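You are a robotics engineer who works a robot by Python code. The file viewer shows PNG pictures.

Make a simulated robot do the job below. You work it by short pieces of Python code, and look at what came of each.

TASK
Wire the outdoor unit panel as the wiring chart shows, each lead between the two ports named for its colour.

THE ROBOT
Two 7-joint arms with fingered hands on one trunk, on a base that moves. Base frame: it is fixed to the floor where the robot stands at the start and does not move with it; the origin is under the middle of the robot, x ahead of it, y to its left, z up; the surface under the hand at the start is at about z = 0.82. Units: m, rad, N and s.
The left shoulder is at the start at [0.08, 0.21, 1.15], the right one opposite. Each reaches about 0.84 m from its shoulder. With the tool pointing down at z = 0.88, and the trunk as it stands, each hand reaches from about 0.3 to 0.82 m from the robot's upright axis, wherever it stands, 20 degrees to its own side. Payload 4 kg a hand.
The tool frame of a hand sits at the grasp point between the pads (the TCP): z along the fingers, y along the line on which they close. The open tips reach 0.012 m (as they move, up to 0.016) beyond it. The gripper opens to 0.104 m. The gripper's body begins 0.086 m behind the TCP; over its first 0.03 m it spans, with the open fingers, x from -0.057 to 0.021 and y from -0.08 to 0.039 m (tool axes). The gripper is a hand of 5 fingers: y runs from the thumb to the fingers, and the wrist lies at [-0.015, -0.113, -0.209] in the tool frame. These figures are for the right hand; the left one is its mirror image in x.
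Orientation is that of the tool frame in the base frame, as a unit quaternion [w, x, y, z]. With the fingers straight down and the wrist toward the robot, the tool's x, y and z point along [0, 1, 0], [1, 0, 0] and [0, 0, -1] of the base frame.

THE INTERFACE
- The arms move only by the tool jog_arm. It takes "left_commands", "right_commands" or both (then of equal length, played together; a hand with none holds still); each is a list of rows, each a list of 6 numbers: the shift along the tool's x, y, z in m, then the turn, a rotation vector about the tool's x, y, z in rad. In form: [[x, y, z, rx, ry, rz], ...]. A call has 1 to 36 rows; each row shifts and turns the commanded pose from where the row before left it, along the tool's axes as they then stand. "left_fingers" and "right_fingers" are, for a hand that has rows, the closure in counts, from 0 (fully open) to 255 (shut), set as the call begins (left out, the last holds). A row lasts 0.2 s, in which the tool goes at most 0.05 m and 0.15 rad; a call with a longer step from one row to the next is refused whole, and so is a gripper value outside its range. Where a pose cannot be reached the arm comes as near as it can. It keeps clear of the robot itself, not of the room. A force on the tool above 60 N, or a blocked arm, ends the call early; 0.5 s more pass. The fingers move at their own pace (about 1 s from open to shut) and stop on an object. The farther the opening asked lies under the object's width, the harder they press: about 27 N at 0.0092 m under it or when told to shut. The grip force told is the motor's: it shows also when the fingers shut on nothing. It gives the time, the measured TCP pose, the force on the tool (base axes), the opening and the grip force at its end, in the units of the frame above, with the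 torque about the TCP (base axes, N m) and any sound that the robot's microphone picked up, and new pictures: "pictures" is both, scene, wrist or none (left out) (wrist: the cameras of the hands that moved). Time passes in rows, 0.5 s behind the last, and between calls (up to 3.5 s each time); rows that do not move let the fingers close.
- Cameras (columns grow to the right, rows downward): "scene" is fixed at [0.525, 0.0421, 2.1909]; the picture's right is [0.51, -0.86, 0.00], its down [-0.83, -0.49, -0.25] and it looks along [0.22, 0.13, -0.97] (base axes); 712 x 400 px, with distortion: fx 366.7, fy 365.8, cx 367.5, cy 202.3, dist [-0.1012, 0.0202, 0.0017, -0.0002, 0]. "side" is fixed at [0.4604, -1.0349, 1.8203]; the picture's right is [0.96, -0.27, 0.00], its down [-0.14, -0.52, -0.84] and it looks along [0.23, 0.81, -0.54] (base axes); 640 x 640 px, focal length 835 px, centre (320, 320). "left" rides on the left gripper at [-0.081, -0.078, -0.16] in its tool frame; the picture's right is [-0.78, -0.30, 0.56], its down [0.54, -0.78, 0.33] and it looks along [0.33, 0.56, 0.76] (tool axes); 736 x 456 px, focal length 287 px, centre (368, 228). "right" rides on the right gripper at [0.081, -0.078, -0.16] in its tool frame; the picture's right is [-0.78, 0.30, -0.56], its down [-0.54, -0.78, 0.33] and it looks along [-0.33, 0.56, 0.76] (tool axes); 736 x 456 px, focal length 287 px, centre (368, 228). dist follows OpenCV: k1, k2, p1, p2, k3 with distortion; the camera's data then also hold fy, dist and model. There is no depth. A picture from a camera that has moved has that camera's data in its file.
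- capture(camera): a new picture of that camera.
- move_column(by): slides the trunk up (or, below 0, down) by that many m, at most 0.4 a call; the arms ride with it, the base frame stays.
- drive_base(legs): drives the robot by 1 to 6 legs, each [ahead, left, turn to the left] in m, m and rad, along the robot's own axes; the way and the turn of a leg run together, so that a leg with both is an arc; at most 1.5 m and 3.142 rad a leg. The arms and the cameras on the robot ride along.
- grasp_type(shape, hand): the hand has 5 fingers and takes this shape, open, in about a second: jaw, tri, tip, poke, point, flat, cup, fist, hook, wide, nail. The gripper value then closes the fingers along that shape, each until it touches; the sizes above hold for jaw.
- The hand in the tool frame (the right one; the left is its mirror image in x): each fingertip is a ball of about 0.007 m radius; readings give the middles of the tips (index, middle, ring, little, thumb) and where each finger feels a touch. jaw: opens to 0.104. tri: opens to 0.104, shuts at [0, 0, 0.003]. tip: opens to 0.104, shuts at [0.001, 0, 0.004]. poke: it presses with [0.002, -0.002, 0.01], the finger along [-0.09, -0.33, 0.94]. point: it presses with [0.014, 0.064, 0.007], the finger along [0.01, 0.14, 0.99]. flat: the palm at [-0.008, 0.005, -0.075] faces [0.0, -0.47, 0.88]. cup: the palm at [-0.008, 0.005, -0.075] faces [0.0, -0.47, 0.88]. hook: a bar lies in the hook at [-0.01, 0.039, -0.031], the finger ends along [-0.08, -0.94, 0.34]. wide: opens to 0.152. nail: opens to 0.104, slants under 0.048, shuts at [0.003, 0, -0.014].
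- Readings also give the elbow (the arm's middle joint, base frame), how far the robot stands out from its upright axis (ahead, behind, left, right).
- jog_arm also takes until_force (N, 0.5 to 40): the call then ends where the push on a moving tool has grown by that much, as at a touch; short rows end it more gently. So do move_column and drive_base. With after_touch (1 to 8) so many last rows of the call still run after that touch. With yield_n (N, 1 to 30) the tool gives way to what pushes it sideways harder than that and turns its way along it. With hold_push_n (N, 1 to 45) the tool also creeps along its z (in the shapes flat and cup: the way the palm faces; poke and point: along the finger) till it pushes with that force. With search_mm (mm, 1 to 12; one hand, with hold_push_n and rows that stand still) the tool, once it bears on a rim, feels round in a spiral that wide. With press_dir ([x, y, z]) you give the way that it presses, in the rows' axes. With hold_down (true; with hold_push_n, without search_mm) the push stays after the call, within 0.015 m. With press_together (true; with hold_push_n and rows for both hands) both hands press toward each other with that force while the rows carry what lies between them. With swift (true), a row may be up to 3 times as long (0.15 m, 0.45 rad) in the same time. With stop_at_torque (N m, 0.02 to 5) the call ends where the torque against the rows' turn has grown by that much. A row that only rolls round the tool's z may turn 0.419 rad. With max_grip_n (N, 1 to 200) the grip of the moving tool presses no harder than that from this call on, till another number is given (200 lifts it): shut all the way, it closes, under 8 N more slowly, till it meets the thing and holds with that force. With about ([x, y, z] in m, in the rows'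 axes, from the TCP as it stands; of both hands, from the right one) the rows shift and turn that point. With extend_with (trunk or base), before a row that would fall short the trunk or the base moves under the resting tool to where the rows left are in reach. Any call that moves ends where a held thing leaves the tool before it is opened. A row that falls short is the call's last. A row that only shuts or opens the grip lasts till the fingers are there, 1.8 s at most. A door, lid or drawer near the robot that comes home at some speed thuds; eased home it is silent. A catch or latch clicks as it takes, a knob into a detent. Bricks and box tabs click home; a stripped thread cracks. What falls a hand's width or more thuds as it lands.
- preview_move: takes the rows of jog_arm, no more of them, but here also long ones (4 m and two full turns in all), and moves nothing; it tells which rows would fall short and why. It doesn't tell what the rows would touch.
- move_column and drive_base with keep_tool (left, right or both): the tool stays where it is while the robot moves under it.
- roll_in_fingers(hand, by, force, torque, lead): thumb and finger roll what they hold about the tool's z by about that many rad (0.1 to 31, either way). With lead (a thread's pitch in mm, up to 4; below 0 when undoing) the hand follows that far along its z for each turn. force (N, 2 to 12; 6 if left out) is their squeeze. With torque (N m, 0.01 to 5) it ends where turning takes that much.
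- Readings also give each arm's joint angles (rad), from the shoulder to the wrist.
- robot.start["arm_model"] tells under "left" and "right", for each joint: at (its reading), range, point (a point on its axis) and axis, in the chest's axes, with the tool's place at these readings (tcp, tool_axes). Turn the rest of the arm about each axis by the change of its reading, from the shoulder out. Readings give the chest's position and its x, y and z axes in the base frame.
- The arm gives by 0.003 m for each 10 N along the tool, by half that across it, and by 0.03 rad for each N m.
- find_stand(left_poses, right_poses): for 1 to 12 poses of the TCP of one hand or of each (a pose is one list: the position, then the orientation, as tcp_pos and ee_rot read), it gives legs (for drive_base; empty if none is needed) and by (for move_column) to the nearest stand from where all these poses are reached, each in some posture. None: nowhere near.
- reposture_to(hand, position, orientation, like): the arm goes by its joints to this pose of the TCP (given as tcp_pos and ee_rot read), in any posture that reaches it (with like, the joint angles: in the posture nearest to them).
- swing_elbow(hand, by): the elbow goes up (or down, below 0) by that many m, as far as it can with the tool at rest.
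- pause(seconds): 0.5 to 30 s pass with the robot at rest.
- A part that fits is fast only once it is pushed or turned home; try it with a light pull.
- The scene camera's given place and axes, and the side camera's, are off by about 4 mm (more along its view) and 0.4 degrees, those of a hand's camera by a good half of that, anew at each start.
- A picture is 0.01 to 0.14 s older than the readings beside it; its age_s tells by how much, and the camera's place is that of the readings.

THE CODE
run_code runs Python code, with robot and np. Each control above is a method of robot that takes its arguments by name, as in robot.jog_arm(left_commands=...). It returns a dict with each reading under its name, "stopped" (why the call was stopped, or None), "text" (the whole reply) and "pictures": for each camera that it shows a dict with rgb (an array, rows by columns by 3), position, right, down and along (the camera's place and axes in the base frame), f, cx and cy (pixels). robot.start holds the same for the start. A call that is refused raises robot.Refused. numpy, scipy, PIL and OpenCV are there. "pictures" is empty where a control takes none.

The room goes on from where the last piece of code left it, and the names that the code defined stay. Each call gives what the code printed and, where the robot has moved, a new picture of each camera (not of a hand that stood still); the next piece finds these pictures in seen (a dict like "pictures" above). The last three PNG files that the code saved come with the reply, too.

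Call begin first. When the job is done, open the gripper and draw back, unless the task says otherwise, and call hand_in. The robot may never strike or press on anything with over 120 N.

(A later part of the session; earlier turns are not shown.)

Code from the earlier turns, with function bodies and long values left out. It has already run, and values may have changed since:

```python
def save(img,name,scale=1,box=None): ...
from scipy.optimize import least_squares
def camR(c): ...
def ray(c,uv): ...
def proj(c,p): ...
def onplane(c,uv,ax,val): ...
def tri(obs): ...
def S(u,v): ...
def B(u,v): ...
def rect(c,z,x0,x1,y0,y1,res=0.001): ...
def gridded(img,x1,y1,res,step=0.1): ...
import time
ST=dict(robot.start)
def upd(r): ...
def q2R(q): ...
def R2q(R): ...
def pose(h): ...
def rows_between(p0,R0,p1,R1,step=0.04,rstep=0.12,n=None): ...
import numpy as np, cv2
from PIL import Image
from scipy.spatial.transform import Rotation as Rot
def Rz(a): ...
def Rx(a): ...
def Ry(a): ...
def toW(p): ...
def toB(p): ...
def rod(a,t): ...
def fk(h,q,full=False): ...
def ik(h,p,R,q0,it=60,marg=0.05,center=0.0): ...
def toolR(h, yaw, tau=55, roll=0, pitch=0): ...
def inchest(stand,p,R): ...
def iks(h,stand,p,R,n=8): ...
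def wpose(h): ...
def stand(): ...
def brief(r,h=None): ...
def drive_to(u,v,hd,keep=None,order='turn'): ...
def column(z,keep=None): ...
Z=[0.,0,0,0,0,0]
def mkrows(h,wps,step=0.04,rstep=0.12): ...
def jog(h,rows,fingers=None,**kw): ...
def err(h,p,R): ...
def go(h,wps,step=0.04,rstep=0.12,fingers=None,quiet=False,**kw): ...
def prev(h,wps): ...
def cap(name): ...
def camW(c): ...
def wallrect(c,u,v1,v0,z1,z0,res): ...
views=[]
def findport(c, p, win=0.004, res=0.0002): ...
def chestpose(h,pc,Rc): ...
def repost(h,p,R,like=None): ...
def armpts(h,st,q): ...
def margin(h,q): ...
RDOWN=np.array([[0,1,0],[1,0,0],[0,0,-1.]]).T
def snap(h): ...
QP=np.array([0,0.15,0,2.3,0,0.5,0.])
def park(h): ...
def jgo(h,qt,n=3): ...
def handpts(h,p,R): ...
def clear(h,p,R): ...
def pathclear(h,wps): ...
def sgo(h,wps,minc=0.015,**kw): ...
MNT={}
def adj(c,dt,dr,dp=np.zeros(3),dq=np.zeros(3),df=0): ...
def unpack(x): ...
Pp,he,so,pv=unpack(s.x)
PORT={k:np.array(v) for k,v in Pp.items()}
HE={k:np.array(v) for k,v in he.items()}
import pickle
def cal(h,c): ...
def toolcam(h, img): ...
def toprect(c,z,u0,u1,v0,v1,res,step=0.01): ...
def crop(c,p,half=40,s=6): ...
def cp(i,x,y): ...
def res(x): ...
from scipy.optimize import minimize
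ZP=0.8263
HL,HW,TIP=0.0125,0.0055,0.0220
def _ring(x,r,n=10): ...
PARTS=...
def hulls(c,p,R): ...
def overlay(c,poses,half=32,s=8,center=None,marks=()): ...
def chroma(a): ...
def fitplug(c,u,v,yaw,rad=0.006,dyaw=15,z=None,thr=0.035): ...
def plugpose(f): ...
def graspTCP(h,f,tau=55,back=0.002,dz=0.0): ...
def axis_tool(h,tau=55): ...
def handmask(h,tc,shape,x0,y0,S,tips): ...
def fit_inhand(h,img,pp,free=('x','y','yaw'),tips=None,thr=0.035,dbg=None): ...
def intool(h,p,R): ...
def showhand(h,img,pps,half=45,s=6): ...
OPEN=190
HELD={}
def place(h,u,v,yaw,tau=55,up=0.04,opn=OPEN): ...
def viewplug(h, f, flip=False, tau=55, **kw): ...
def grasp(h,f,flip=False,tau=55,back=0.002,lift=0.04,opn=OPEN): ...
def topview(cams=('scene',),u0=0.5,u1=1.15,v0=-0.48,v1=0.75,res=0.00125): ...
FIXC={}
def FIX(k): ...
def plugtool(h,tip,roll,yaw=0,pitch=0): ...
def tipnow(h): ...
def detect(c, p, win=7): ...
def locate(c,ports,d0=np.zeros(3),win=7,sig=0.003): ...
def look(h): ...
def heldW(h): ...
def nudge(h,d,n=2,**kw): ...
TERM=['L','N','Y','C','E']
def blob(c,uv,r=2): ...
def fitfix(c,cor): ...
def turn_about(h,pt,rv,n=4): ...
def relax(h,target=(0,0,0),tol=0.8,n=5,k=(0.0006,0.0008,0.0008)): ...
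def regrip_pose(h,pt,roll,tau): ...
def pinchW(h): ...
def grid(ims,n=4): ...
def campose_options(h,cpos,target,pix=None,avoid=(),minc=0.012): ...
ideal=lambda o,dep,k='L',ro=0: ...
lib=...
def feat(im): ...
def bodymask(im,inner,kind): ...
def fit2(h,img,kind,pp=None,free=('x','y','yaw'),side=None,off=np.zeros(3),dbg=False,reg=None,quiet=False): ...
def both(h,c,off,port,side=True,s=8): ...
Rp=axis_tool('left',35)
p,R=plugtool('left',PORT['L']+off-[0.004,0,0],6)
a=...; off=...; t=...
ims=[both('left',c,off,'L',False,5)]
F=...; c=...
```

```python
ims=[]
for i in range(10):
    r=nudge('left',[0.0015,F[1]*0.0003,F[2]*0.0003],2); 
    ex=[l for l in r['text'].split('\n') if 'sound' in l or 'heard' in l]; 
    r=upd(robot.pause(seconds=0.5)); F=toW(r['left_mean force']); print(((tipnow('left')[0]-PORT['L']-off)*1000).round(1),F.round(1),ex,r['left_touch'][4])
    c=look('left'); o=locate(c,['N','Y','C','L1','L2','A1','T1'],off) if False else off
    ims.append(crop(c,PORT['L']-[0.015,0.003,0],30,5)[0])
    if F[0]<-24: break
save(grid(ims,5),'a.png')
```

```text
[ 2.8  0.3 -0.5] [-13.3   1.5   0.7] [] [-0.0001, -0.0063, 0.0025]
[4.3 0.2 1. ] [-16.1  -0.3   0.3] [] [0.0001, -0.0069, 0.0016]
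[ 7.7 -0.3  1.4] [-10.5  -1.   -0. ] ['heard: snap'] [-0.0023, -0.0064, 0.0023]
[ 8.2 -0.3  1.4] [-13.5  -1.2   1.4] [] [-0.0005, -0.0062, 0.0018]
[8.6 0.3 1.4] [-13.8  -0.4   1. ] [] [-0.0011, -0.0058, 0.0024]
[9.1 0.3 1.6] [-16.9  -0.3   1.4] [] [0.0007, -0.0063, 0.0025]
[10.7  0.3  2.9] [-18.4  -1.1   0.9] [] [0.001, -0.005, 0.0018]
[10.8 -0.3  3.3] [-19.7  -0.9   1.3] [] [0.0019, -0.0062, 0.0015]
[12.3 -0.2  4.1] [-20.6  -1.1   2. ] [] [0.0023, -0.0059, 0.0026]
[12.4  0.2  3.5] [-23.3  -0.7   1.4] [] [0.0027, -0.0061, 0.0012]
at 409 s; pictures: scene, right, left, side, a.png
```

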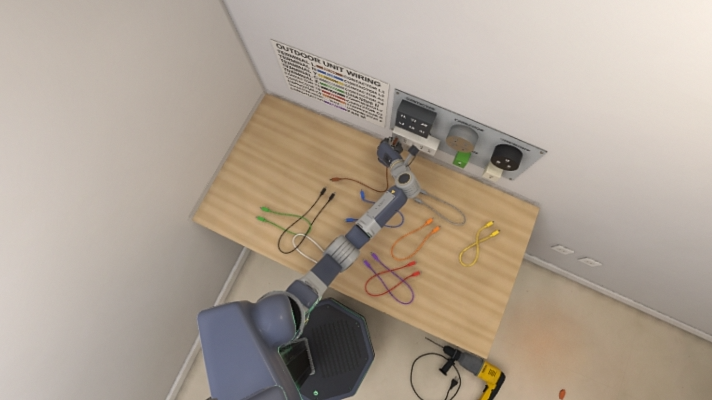

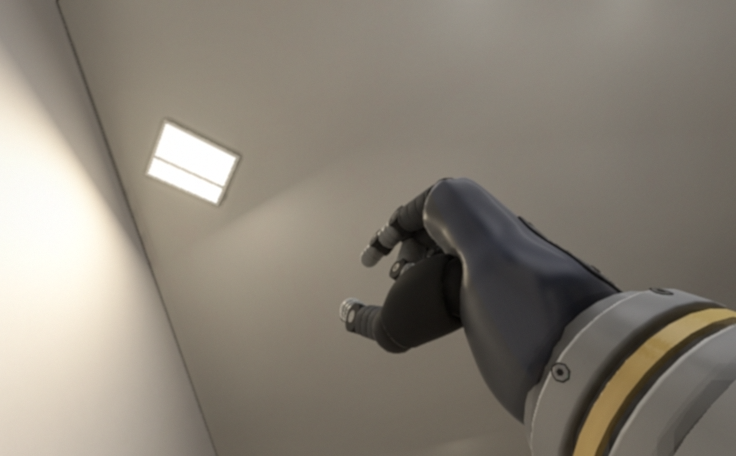

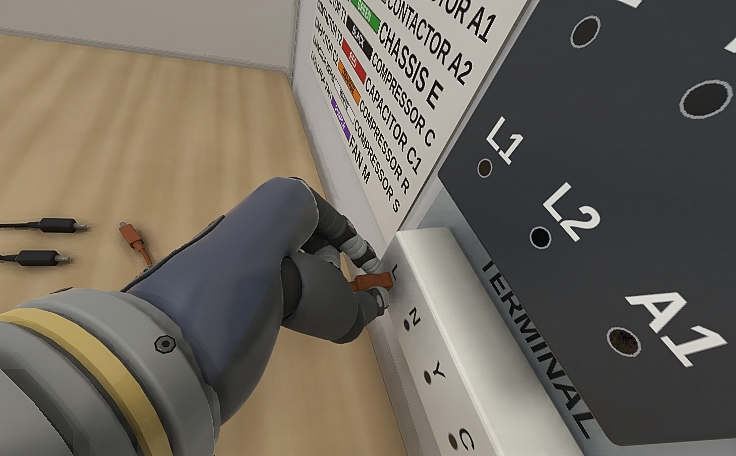

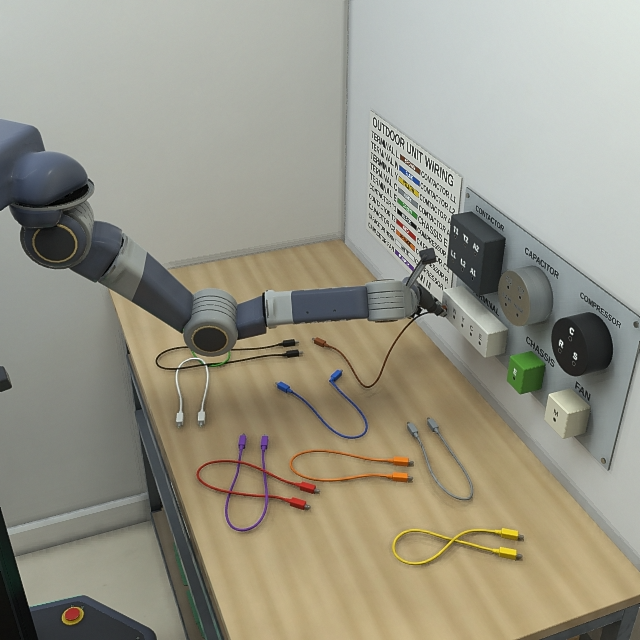

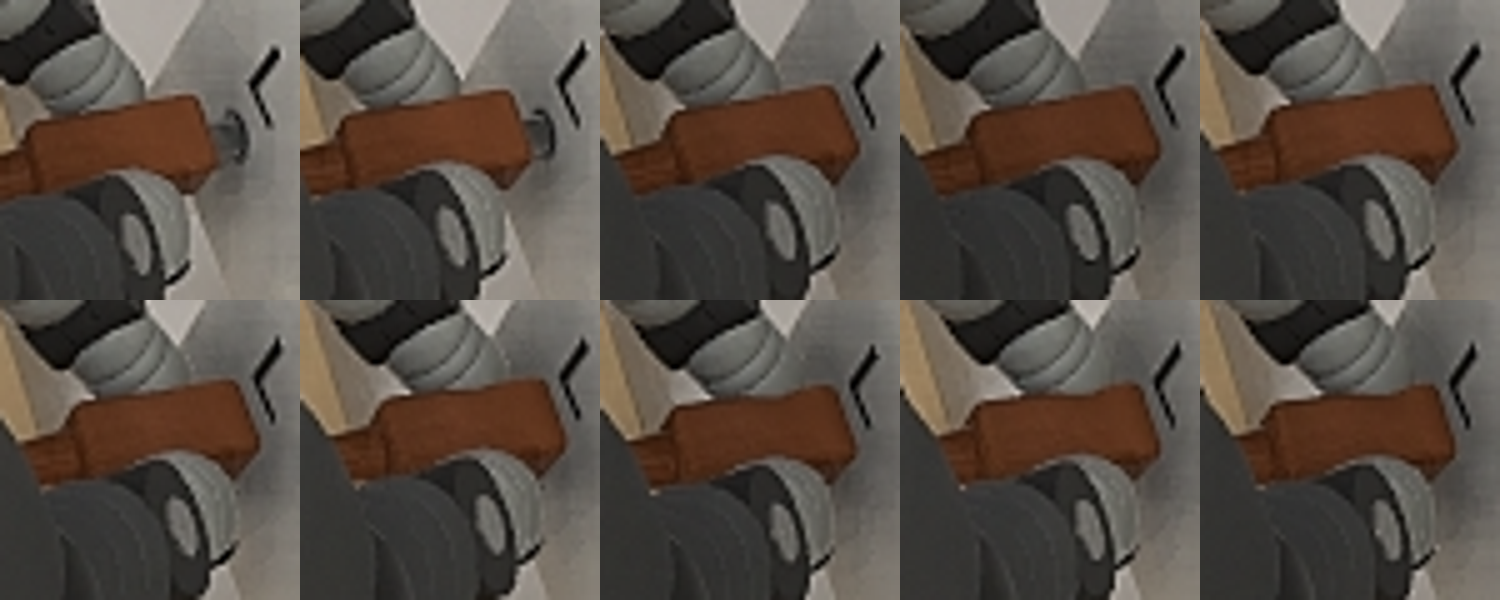

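```python
r=nudge('left',[-0.008,0,0],4)
r=relax('left',(4,0,0),tol=1.0,n=7); brief(r,'left')
r=relax('left',(0,0,0),tol=1.0,n=4); brief(r,'left')
r=jog('left',[Z]*3,fingers=195); brief(r,'left')
p,R=wpose('left')
go('left',[(p+[-0.012,0,0.035],None)],step=0.008)
sgo('left',[(p+[-0.04,0.03,0.05],toolR('left',0,55,-30))],minc=0.005,step=0.01,rstep=0.08)
c=look('left'); off=locate(c,['N','Y','C','L1','L2','A1'],off)
save(overlay(c,[ideal(off,0.0095)],40,8,center=PORT['L']-[0.015,0,0],marks=[PORT['L']+off]),'a.png')
```

```text
t=414 stopped=None | l p=[1.0713 0.1298 0.9636] F=[ 3.5 -0.3 -0.2] w=0.0050 g=27.0 left_touch: [[0.0003, 0.0053, 0.0044], -, -, -, [0.0017, -0.0054, 0.002]]
t=417 stopped=None | l p=[1.071  0.1288 0.9633] F=[-0.9  0.5  0.2] w=0.0050 g=26.6 left_touch: [[0.0001, 0.0056, 0.0037], -, -, -, [0.0037, -0.0059, 0.0021]]
t=418 stopped=None | l p=[1.0717 0.128  0.9638] F=[-0.3  0.1 -0. ] w=0.0241 g=0.2 
t=420 stopped=None | l p=[1.059  0.1289 0.9985] F=[ 0.7  0.4 -0.8] w=0.0241 g=0.1 
t=422 stopped=None | l p=[1.0316 0.1584 1.0117] F=[ 0.4 -0.4  0.3] w=0.0241 g=0.0 
panel offset mm [-1.9 -2.9  0.5] {'N': (0.46, 0.3), 'Y': (0.45, 0.4), 'C': (0.45, 0.5), 'L1': (0.31, 0.9), 'L2': (0.28, 6.2)}
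at 422 s; pictures: scene, right, left, side, a.png
```

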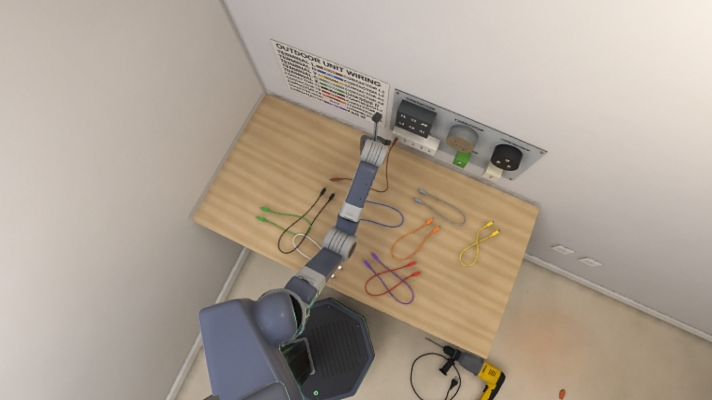

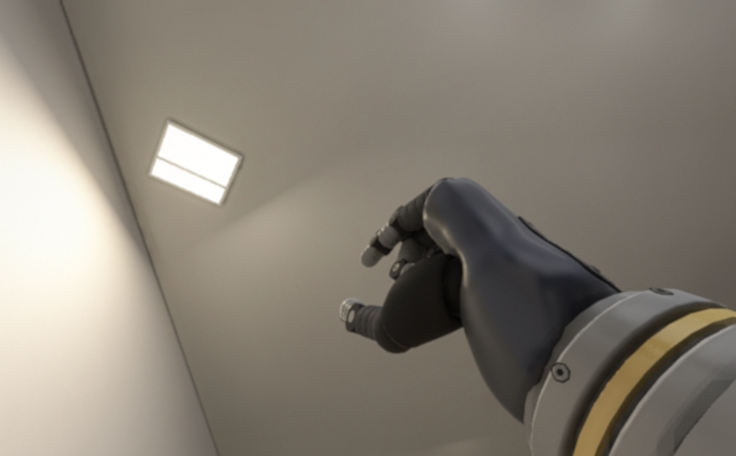

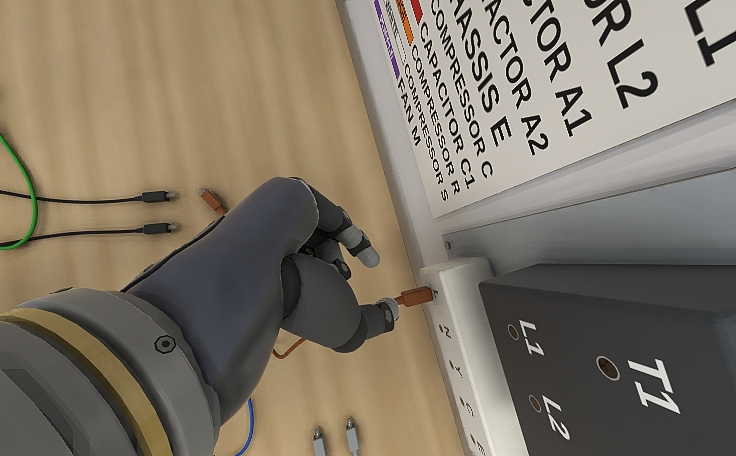

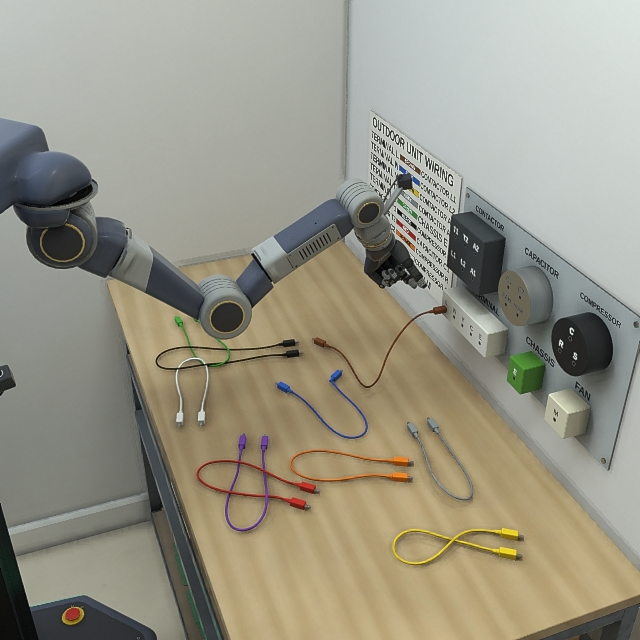

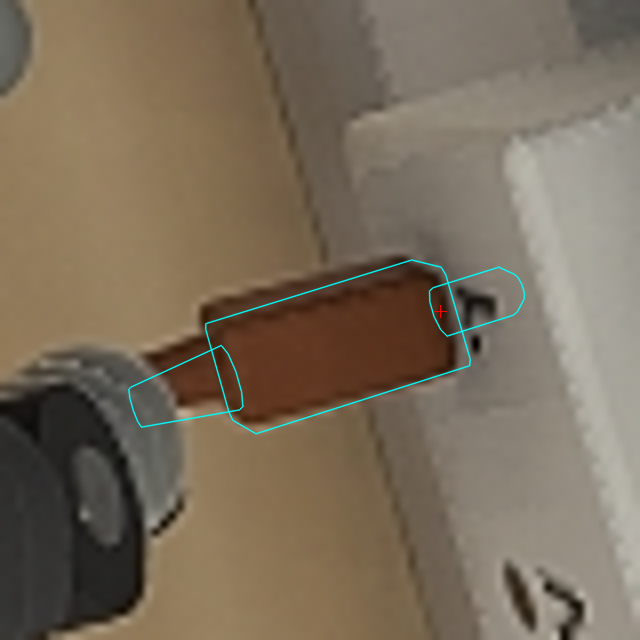

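```python
lib='''
def midpose(h): return chestpose(h,np.array([0.55,0.25 if h=='left' else -0.25,0.0]),Ry(np.radians(-60))@RDOWN)
def park(h):
    if ST['chest position'][2]<1.24: column(1.27)
    sgo(h,[midpose(h)],quiet=True)
    upd(robot.swing_elbow(hand=h,by=-0.4))
    sgo(h,[chestpose(h,*fk(h,QP))],quiet=True); print('parked',h,ST[h+'_joint angles'],ST['stands out'])
def grid(ims,n=4):
    ims=list(ims)
    while len(ims)%n: ims.append(ims[0]*0)
    return np.vstack([np.hstack(ims[i:i+n]) for i in range(0,len(ims),n)])
def pinchW(h):
    pt,Rt=wpose(h); return pt+Rt@np.mean([ST[h+'_fingertips'][i] for i in (0,4)],0)
def turn_about(h,pt,rv,n=4):
    p,R=wpose(h); return jog(h,[[0,0,0]+[float(x) for x in R.T@np.array(rv)/n]]*n,about=[float(x) for x in R.T@(np.array(pt)-p)])
def relax(h,target=(0,0,0),tol=0.8,n=5,k=(0.0006,0.0008,0.0008)):
    for i in range(n):
        r=upd(robot.pause(seconds=0.5)); F=toW(r[h+'_mean force'])-np.array(target)
        if np.abs(F).max()<tol: break
        nudge(h,np.clip(F*np.array(k),-0.004,0.004))
    return r
def ideal(o,dep,k='L',ro=0): return PORT[k]+o+[dep-TIP,0,0],Rx(np.radians(ro))
'''
open('lib14.py','w').write(lib); exec(lib)
sgo('left',[((0.92,0.22,1.12),None)],quiet=True)
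column(1.27)
park('left')
drive_to(0.185,0.07,55)
sgo('right',[midpose('right')],quiet=True)
sgo('right',[((0.80,0.16,1.0),toolR('right',110,45))]); print(ST['right_joint angles'],toW(ST['right_elbow']))
c=look('right'); save(toprect(c,ZP,0.7,1.05,0.05,0.45,0.0008,0.05),'a.png')
```

```text
parked left [0.937, 0.239, -1.021, 2.323, 0.431, 0.543, -0.415] [0.384, 0.27, 0.324, 0.333]
stand [ 0.187  0.068 54.059  1.272] None
t=446 stopped=None | r p=[0.7966 0.1613 0.9996] F=[-0.4  0.4  0.1] w=0.0261 g=0.1 
[1.11, 0.342, -0.061, 1.702, 0.901, -1.545, 0.049] [ 0.4824 -0.0015  0.9843]
at 446 s; pictures: scene, right, left, side, a.png
```

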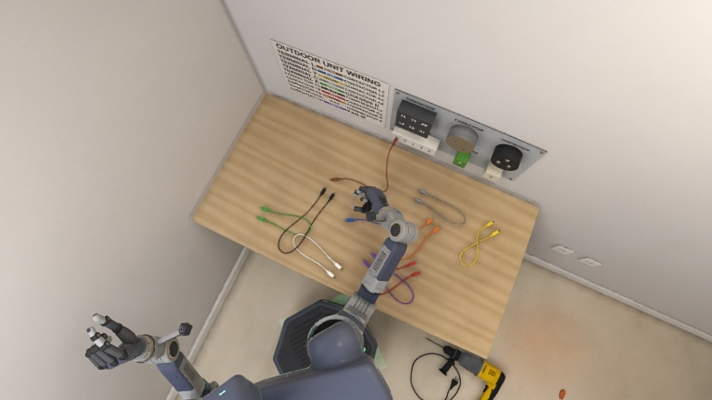

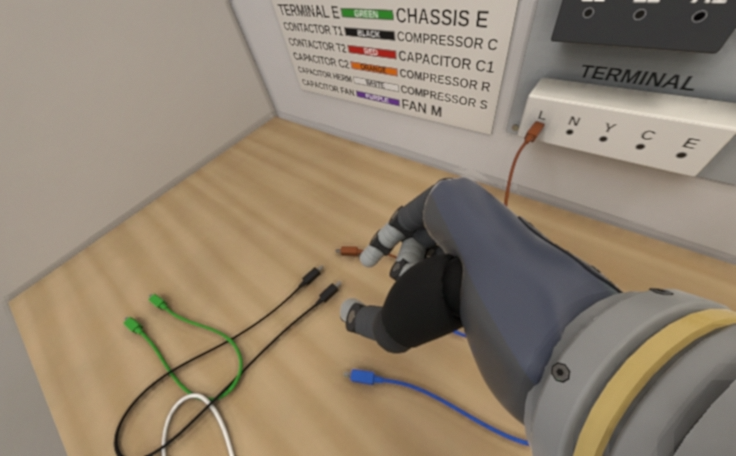

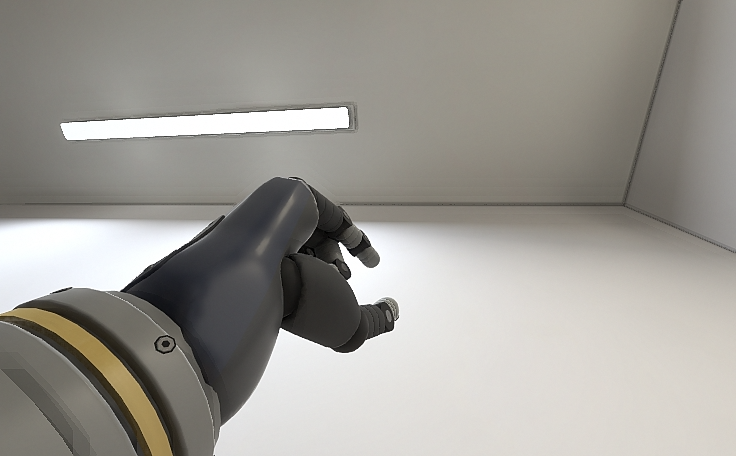

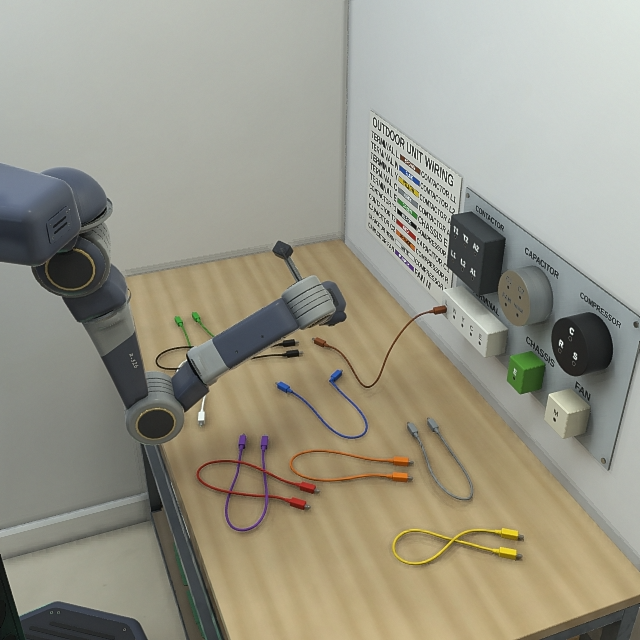

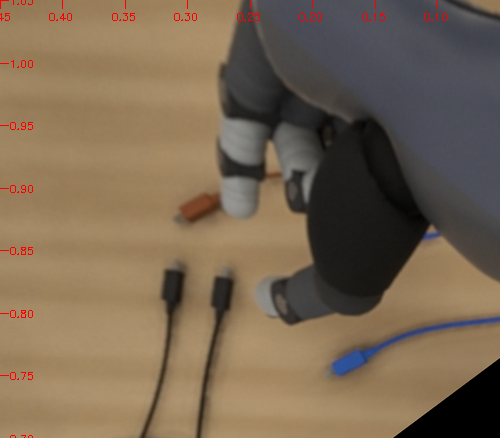

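```python
lib='''
TAU=45
def grasp(h,f,flip=False,tau=None,back=0.002,lift=0.04,opn=OPEN,soft=False):
    tau=tau or TAU
    g=(f[0],f[1],f[2]+(180 if flip else 0)); p,R=graspTCP(h,g,tau,back)
    p=p+R@[0,0.0012,0]
    sgo(h,[(p+[0,0,0.03],R)],minc=0.002,quiet=True,fingers=opn)
    go(h,[(p+[0,0,0.008],R)],step=0.008,quiet=True)
    r=jog(h,mkrows(h,[(p+[0,0,-0.003],R)],0.001),until_force=2.5)
    dz=wpose(h)[0][2]-p[2]; print('touch dz %.4f'%dz,err(h,p,R)[0],r.get(h+'_touch'))
    if dz>0.0045: raise Exception('touched early')
    if soft: jog(h,[Z]*4,fingers=255,max_grip_n=10)
    r=jog(h,[Z]*5,fingers=255,max_grip_n=200); brief(r,h)
    c2=look(h); pg,Rg=wpose(h)
    p0,R0=intool(h,*plugpose(f))
    pp=fit_inhand(h,c2['rgb'],(p0,R0))
    r=go(h,[(pg+[0,0,lift],None)],step=0.008)
    c3=look(h); pp2=fit_inhand(h,c3['rgb'],pp); HELD[h]=pp2
    return np.hstack([showhand(h,c2['rgb'],[pp],40,5),showhand(h,c3['rgb'],[pp,pp2],40,5)])
def viewplug(h,f,flip=False,tau=None,**kw):
    g=(f[0],f[1],f[2]+(180 if flip else 0)); p,R=graspTCP(h,g,tau or TAU)
    sgo(h,[(p+[0,0,0.05]-Rz(np.radians(g[2]))@[0.045,0,0],R)],quiet=True,fingers=OPEN)
    c=look(h); f=tuple(round(float(x),4) for x in fitplug(c,*f,**kw)); print('plug',f); return f,c
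'''
open('lib15.py','w').write(lib); exec(lib)
f,c=viewplug('right',(0.885,0.289,120)); print(toW(ST['right_elbow']))
a=overlay(c,[plugpose(f)],40,5)
im=grasp('right',f); save(np.hstack([a,im]),'a.png'); print(HELD['right'],toW(ST['right_elbow']))
```

```text
plug (0.883, 0.2927, 118.4697)
[0.5931 0.0175 1.0398]
touch dz 0.0008 [-0.0001  0.0005 -0.0008] [None, None, None, None, [-0.0055, -0.0225, 0.0111]]
t=455 stopped=None | r p=[0.8862 0.2889 0.8313] F=[-0.2 -0.1  0.8] w=0.0081 g=12.1 right_touch: [[0.0001, 0.005, 0.0043], -, -, -, [0.0009, -0.008, 0.0032]]
inhand fit {'x': -0.7, 'y': -0.3, 'yaw': 6.3}
t=457 stopped=None | r p=[0.8855 0.2888 0.871 ] F=[0.5 0.3 0.1] w=0.0083 g=12.1 right_touch: [[0.0028, 0.0037, 0.0043], -, -, -, [0.0026, -0.0079, 0.0024]]
inhand fit {'x': 0.5, 'y': 0.3, 'yaw': -2.4}
(array([-0.0001, -0.0011,  0.0068]), array([[ 0.7072, -0.0463,  0.7055],
       [-0.0666, -0.9978,  0.0013],
       [ 0.7039, -0.0479, -0.7087]])) [0.5662 0.0295 1.0197]
at 458 s; pictures: scene, right, side, a.png
```

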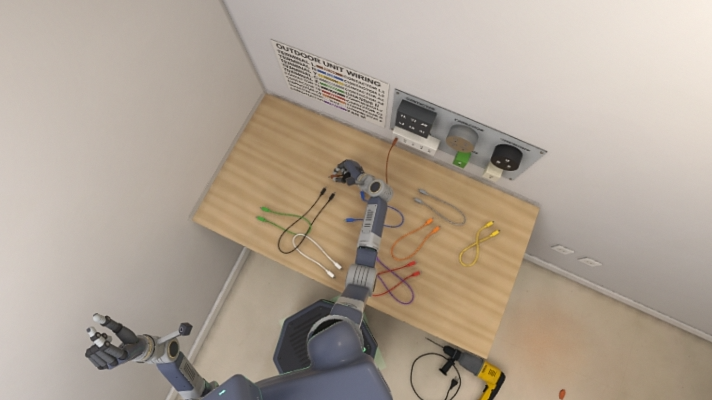

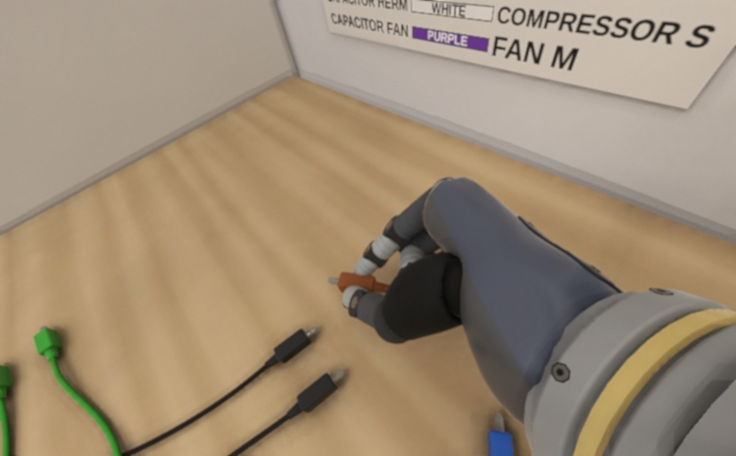

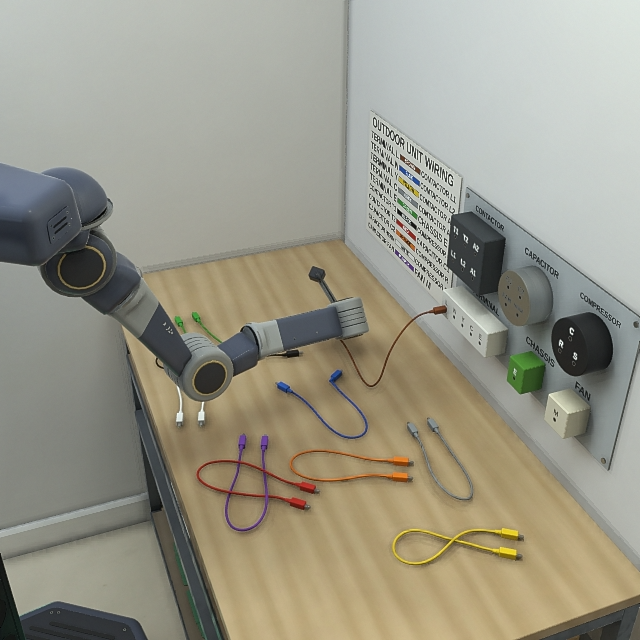

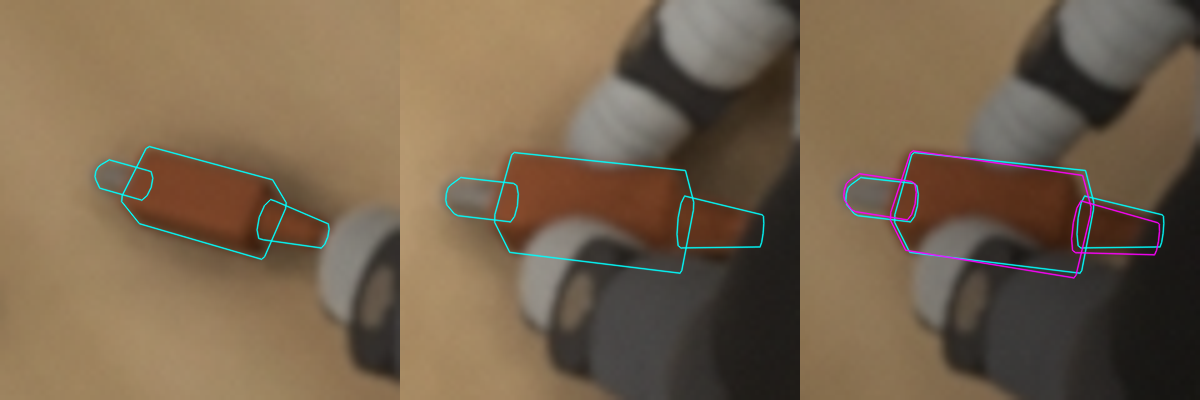

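```python
lib='''
ALLP=list(PORT.keys()); USED={'L':'brown'}
def visible_ports(h,c,off):
    out=[]; p,R=wpose(h)
    for k in ALLP:
        if k in USED: continue
        P=PORT[k]+off; uv=proj(c,P); d=P-c['position']; dist=np.linalg.norm(d)
        if np.dot(d,c['along'])<0.02 or not(12<uv[0]<724 and 12<uv[1]<444) or d[0]/dist<0.2 or dist>0.33: continue
        x=uv[0] if h=='right' else 736-uv[0]
        if cv2.pointPolygonTest(np.array([[322,270],[350,240],[425,165],[480,165],[640,280],[740,290],[740,460],[500,460],[450,345],[380,360],[335,320]],np.float32),(float(x),float(uv[1])),False)>=0: continue
        out.append(k)
    return out
def loc2(h,c,off,win=7,extra=()):
    ks=visible_ports(h,c,off); ob=[]
    for k in ks:
        dist=np.linalg.norm(PORT[k]-c['position']); d=detect(c,PORT[k]+off,int(win*max(1,0.17/dist)))
        if d is not None and d[1]>0.12: ob.append((k,d[0],d[1]))
    tp=wpose(h)[0]
    def cam(x): 
        d=dict(c); Rr=Rot.from_rotvec(x[3:]).as_matrix(); d['position']=tp+Rr@(c['position']-tp)
        for k in('right','down','along'): d[k]=Rr@c[k]
        return d
    for it in range(3):
        if len(ob)<2: print('FEW PORTS',ks); return off
        def res(x): 
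            cc=cam(x); return np.r_[np.concatenate([(proj(cc,PORT[k]+x[:3])-uv)/0.35 for k,uv,_ in ob]),(x[:3]-off)/0.003,x[3:]/0.004]
        s=least_squares(res,np.r_[off,0,0,0]+1e-6,loss='cauchy',x_scale=0.001)
        e=np.linalg.norm(s.fun[:2*len(ob)].reshape(-1,2),axis=1)*0.35
        if e.max()<1.5: break
        ob=[o for o,ee in zip(ob,e) if ee<max(1.5,e.max()*0.7)]
    print('off',(s.x[:3]*1000).round(1),'rot',np.degrees(s.x[3:]).round(2),' '.join('%s:%.1f'%(k,ee) for (k,_,_),ee in zip(ob,e))); return s.x[:3]
OFF=np.zeros(3)
'''
open('lib16.py','w').write(lib); exec(lib)
p1,R1=plugtool('right',(0.92,0.24,1.0),0,yaw=70); p2,R2=plugtool('right',(1.0,0.14,1.07),0); p3,R3=plugtool('right',PORT['L1']-[0.025,0,0],0)
print(prev('right',[(p1,R1),(p2,R2),(p3,R3),(p3+[0.045,0,0],R3)])['text'])
sgo('right',[(p1,R1),(p2,R2),(p3,R3)],step=0.02,rstep=0.08); print(ST['right_joint angles'],toW(ST['right_elbow']))
c=look('right'); OFF=loc2('right',c,OFF,win=9)
HELD['right']=fit2('right',c['rgb'],'brown')
t,a=tipnow('right'); print((t-PORT['L1']-OFF)*1000,a)
save(both('right',c,OFF,'L1',s=8),'a.png')
```

```text
every row is in reach
right fingertips at the last pose, as now bent (base frame): [[1.066, 0.218, 1.073], [1.014, 0.227, 1.109], [0.997, 0.229, 1.103], [0.985, 0.23, 1.098], [1.063, 0.24, 1.073]]
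t=465 stopped=None | r p=[1.0349 0.1196 1.0737] F=[ 0.6  0.6 -0.1] w=0.0083 g=11.8 right_touch: [[0.0018, 0.0041, 0.0037], -, -, -, [0.0015, -0.0081, 0.0028]]
[0.499, 1.058, -0.007, 0.808, -0.929, -1.553, 2.224] [0.6294 0.1182 1.1079]
off [ 3.2 -6.6  2.1] rot [-0.01  0.    0.04] A1:2.1 A2:0.0 L2:3.7
fit2 {'x': -0.1, 'y': 0.5, 'yaw': 0.1}
[-28.7124   5.3785  -1.785 ] [ 1.     -0.0017 -0.0011]
at 466 s; pictures: scene, right, side, a.png
```

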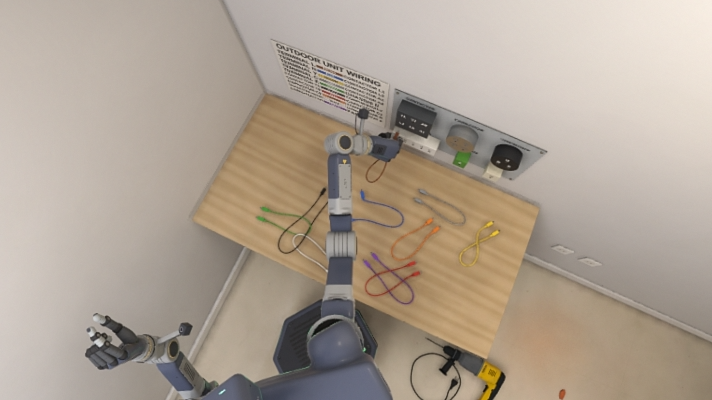

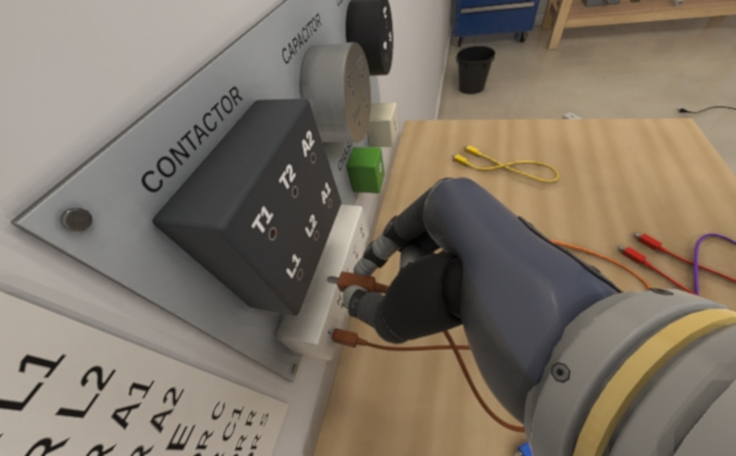

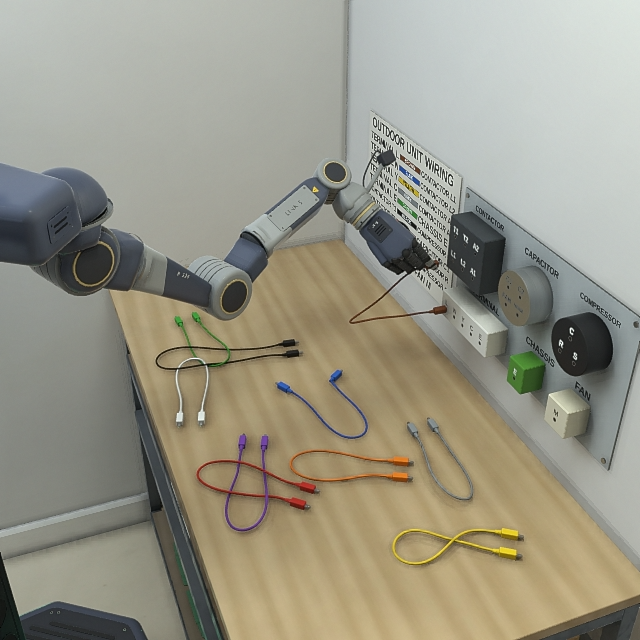

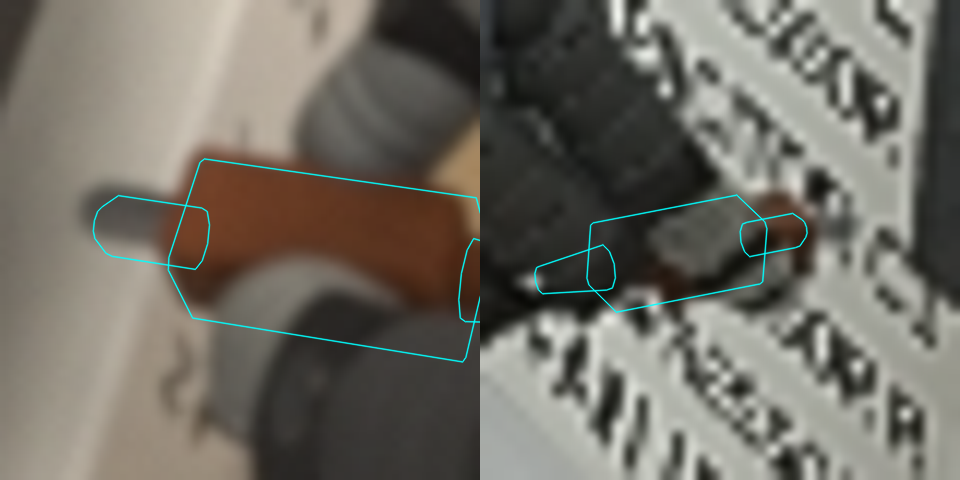

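```python
vc=[adj(views[i][1],he['left'][:3],he['left'][3:],pv[i,:3],pv[i,3:]) for i in range(6)]
src={k:1 for k in ['T1','T2','A2','L1','L2','A1','L','N','Y','C']}; src.update({k:2 for k in ['E','C1','C2','FAN','HERM']}); src.update({k:4 for k in ['chE','M','cC','cR','cS']})
TPL={}
for k in ALLP:
    p=PORT[k]; TPL[k]=cv2.resize(wallrect(vc[src[k]],p[0],p[1]+0.02,p[1]-0.0199,p[2]+0.028,p[2]-0.0119,0.0002),(200,200))
lib='''
def detect2(c,k,off,win=7,blur=None):
    P=PORT[k]+off; S=3; blur=blur if blur is not None else c.get('blur',0.8)
    hw,up,dn=(0.0135,0.0205,0.008) if k not in('cC','cR','cS','C1','C2','FAN','HERM') else (0.0125,0.019,0.007)
    corn=lambda a,b,cc:np.array([[0,a,b],[0,-a,b],[0,-a,-cc],[0,a,-cc]])
    if ((corn(hw,up,dn)+P-c['position'])@c['along']).min()<0.02: return None
    q=proj(c,P+corn(hw,up,dn)); x0,y0=np.floor(q.min(0)).astype(int)-1; x1,y1=np.ceil(q.max(0)).astype(int)+2
    if x1-x0>200 or y1-y0>200: return None
    dst=(proj(c,P+corn(0.02,0.028,0.012))-[x0,y0]+0.5)*S-0.5
    H=cv2.getPerspectiveTransform(np.float32([[0,0],[200,0],[200,200],[0,200]]),np.float32(dst))
    T=cv2.warpPerspective(cv2.GaussianBlur(TPL[k].astype(np.float32).mean(2),(0,0),1.5),H,((x1-x0)*S,(y1-y0)*S),flags=cv2.INTER_LINEAR,borderMode=cv2.BORDER_REPLICATE)
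    T=cv2.GaussianBlur(T,(0,0),blur*S)
    M=np.zeros(T.shape,np.uint8); cv2.fillConvexPoly(M,np.round((q-[x0,y0]+0.5)*S-0.5).astype(np.int32),1)
    ys,xs=np.mgrid[:T.shape[0],:T.shape[1]]; ins=(xs/S+x0>win)&(xs/S+x0<735-win)&(ys/S+y0>win)&(ys/S+y0<455-win)
    if (M*ins).sum()<0.7*M.sum(): return None
    M=(M*ins).astype(np.float32)
    I=np.array(Image.fromarray(c['rgb']).crop((x0-win,y0-win,x1+win,y1+win)).resize(((x1-x0+2*win)*S,(y1-y0+2*win)*S),Image.BICUBIC)).astype(np.float32).mean(2)
    n=M.sum(); T0=(T-(T*M).sum()/n)*M
    a=cv2.matchTemplate(I,T0,cv2.TM_CCORR); m1=cv2.matchTemplate(I,M,cv2.TM_CCORR); m2=cv2.matchTemplate(I*I,M,cv2.TM_CCORR)
    s=a/np.sqrt(np.maximum(m2-m1*m1/n,1)*(T0*T0).sum()); _,mx,_,(i,j)=cv2.minMaxLoc(s)
    if not(0<i<s.shape[1]-1 and 0<j<s.shape[0]-1): return None
    di=0.5*(s[j,i-1]-s[j,i+1])/(s[j,i-1]-2*s[j,i]+s[j,i+1]); dj=0.5*(s[j-1,i]-s[j+1,i])/(s[j-1,i]-2*s[j,i]+s[j+1,i])
    ref=np.array([0,0,0.008])
    return proj(c,P+ref)+np.array([(i+di)/S-win,(j+dj)/S-win]),mx
def loc2(h,c,off,win=6,quiet=False,sig=0.003,skip=()):
    c=dict(c); c['blur']=0.9 if h=='right' else 0.35; tp=wpose(h)[0]; ref=np.array([0,0,0.008])
    ks=[k for k in visible_ports(h,c,off) if k not in skip]
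    def cam(x):
        d=dict(c); Rr=Rot.from_rotvec(x[3:]).as_matrix(); d['position']=tp+Rr@(c['position']-tp)
        for k in('right','down','along'): d[k]=Rr@c[k]
        return d
    x=np.r_[off,0,0,0]+1e-6
    for rep in range(2):
        ob=[]; cc=cam(x)
        for k in ks:
            dist=np.linalg.norm(PORT[k]-c['position']); d=detect2(cc,k,x[:3],int((win if rep==0 else 3)*max(1,0.17/dist)))
            if d is not None and d[1]>(0.6 if rep==0 else 0.72): ob.append((k,d[0],d[1]))
        if len(ob)<1: print('NO PORTS',ks); return off
        def res(x):
            cc=cam(x); return np.r_[np.concatenate([(proj(cc,PORT[k]+x[:3]+ref)-uv)/0.3 for k,uv,_ in ob]),(x[:3]-off)/sig,x[3:]/0.004]
        s=least_squares(res,x,loss='soft_l1',x_scale=0.001); x=s.x
    e=np.linalg.norm(s.fun[:2*len(ob)].reshape(-1,2),axis=1)*0.3
    if not quiet: print('off',(x[:3]*1000).round(1),'rot',np.degrees(x[3:]).round(2),' '.join('%s:%.2f/%.1f'%(k,m,ee) for (k,_,m),ee in zip(ob,e)))
    return x[:3]
'''
open('lib17.py','w').write(lib); exec(lib)
pickle.dump((PORT,HE,MNT,TPL,FIXC),open('cal.pkl','wb'))
OFF=loc2('right',c,np.zeros(3),win=8)
HELD['right']=fit2('right',c['rgb'],'brown',dbg=True)
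t,a=tipnow('right'); print((t-PORT['L1']-OFF)*1000,a)
save(both('right',c,OFF,'L1',s=8),'a.png'); save(grid([cv2.resize(TPL[k],(100,100)) for k in ALLP],10),'b.png')
```

```text
off [-1.6 -2.5  1.1] rot [-0.01 -0.08  0.01] A1:0.97/0.0 A2:0.98/0.1 L1:0.97/0.1 L2:0.97/0.0 T1:0.98/0.0 T2:0.98/0.2
fit2 {'x': -0.0, 'y': 0.0, 'yaw': 0.1}
[-23.9393   1.361   -0.8608] [ 1.     -0.0002 -0.0011]
at 466 s; pictures: dbg.png, a.png, b.png
```

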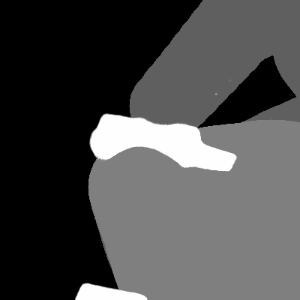

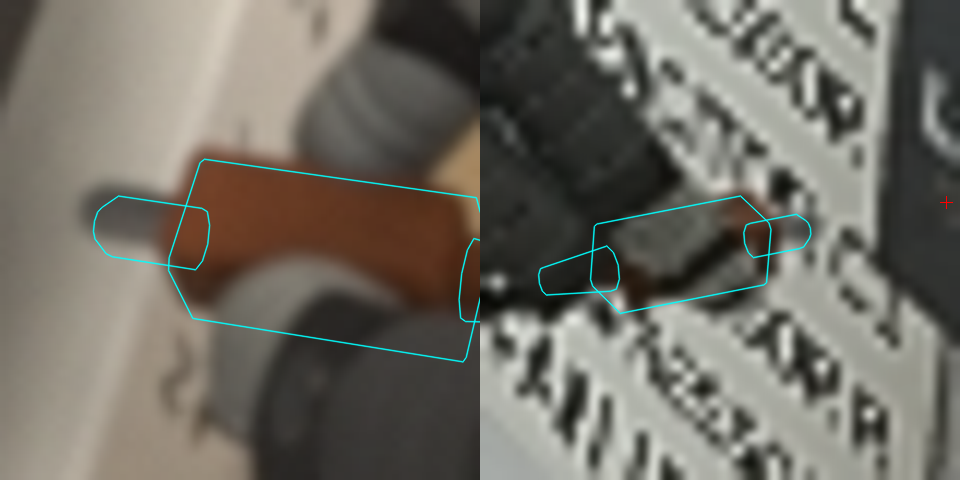

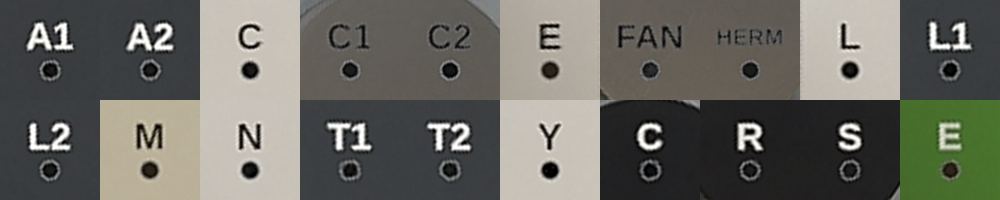

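```python
lib='''
from scipy.ndimage import map_coordinates
def silsamples(c,p,R,parts=(0,1,2),sp=0.0007):
    hs=hulls(c,p,R); S=[];D=[]
    for i in parts:
        uv=proj(c,PARTS[i]@R.T+p).astype(np.float32); idx=cv2.convexHull(uv,returnPoints=False)[:,0]
        for a,b in zip(idx,np.roll(idx,-1)):
            A,Bq=PARTS[i][a],PARTS[i][b]; Lp=np.linalg.norm(uv[a]-uv[b]); n=int(round(Lp))
            for t in (np.arange(n)+0.5)/max(n,1):
                q=uv[a]+(uv[b]-uv[a])*t
                if any(j!=i and cv2.pointPolygonTest(hs[j],(float(q[0]),float(q[1])),True)>-0.8 for j in range(3)): continue
                S.append(A+(Bq-A)*t); D.append((Bq-A)/np.linalg.norm(Bq-A))
    return np.array(S),np.array(D)
def edgefun(img,sig=0.7):
    I=cv2.GaussianBlur(np.sqrt(img.astype(np.float32)+4),(0,0),sig); gx=cv2.Sobel(I,cv2.CV_32F,1,0,ksize=1)/2; gy=cv2.Sobel(I,cv2.CV_32F,0,1,ksize=1)/2
    def f(uv,n):
        m=uv.astype(np.float32)[None]; a=cv2.remap(gx,m[...,0],m[...,1],cv2.INTER_CUBIC)[0]; b=cv2.remap(gy,m[...,0],m[...,1],cv2.INTER_CUBIC)[0]
        g=a*n[:,:1]+b*n[:,1:]; t=-a*n[:,1:]+b*n[:,:1]; mean=g.mean(1,keepdims=True)
        mag=np.sqrt((mean[:,0]**2)+6*((g-mean)**2).mean(1)); tm=np.abs(t.mean(1))
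        return np.sqrt(np.maximum(mag-0.5*tm,0)+0.02)
    return f
def fit3(h,img,pp=None,free=('x','y','yaw'),quiet=False,rng=(1.5,1.5,9),ret=False):
    tc=toolcam(h,img); tips=ST[h+'_fingertips']; p0,R0=pp or HELD[h]; ef=edgefun(img)
    S,D=silsamples(tc,p0,R0); uv=proj(tc,S@R0.T+p0); keep=np.ones(len(S),bool); th=np.array(tips[4])
    circ=[(th+(np.array([0,-0.035,-0.05])-th)*t,0.0115+0.014*t) for t in np.linspace(0,1,12)]+[(np.array([0,-0.04,-0.09]),0.034),(np.array(tips[0]),0.0075)]
    for pt,r in circ: keep&=np.linalg.norm(uv-proj(tc,pt),axis=1)>r*tc['f']/np.dot(pt-tc['position'],tc['along'])
    S,D=S[keep],D[keep]; piv=np.array([0,0,0.003])
    def P(x):
        v=dict(zip(free,x)); g=lambda k:v.get(k,0.)
        Rp=rod(R0[:,1],np.radians(3*g('pitch'))); p=p0+R0@np.array([g('x'),g('y'),g('z')])/1000; R=R0@Rz(np.radians(3*g('yaw')))@Rx(np.radians(5*g('roll')))
        return piv+Rp@(p-piv),Rp@R
    Rc=camR(tc); C=tc['position']
    def pr(X): q=(X-C)@Rc.T; return q[:,:2]/q[:,2:]*tc['f']+[tc['cx'],tc['cy']]
    wr=np.array([{'z':1.0,'pitch':0.6,'roll':0.3,'yaw':0.06,'x':0.1,'y':0.25}[k] for k in free])
    def cost(x):
        p,R=P(x); X=S@R.T+p; a=pr(X); d=pr(X+0.001*D@R.T)-a; d/=np.linalg.norm(d,axis=1)[:,None]+1e-9
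        return -ef(a,np.stack([-d[:,1],d[:,0]],1)).sum()+np.sum(wr*np.square(x))
    n=len(free); G=[np.r_[a,b,y/3,np.zeros(n-3)] for a in np.arange(-rng[0],rng[0]+.01,0.75) for b in np.arange(-rng[1],rng[1]+.01,0.5) for y in np.arange(-rng[2],rng[2]+.01,1.5)]
    cs=np.array([cost(g) for g in G]); best=None
    for i in np.argsort(cs)[:3]:
        s=minimize(cost,G[i],method='Nelder-Mead',options=dict(initial_simplex=np.vstack([G[i],G[i]+0.4*np.eye(n)]),xatol=0.02,fatol=0.005))
        if best is None or s.fun<best.fun: best=s
    x=best.x
    if not quiet: print('fit3',{k:round(float(v*(3 if k in('yaw','pitch') else 5 if k=='roll' else 1)),1) for k,v in zip(free,x)},'score %.2f n=%d'%(-best.fun/len(S),len(S)))
    return P(x)
'''
open('lib18.py','w').write(lib); exec(lib)
t0=time.time(); pA=fit3('right',c['rgb']); pB=fit3('right',c['rgb'],pA,free=('x','y','yaw','roll','pitch')); print(time.time()-t0)
save(showhand('right',c['rgb'],[pA,pB],35,10),'a.png')
```

```text
fit3 {'x': 1.1, 'y': -0.4, 'yaw': -2.7} score 1.09 n=46
fit3 {'x': -0.1, 'y': 0.0, 'yaw': 0.0, 'roll': 1.1, 'pitch': -0.4} score 1.11 n=46
0.539708137512207
at 466 s; pictures: a.png
```

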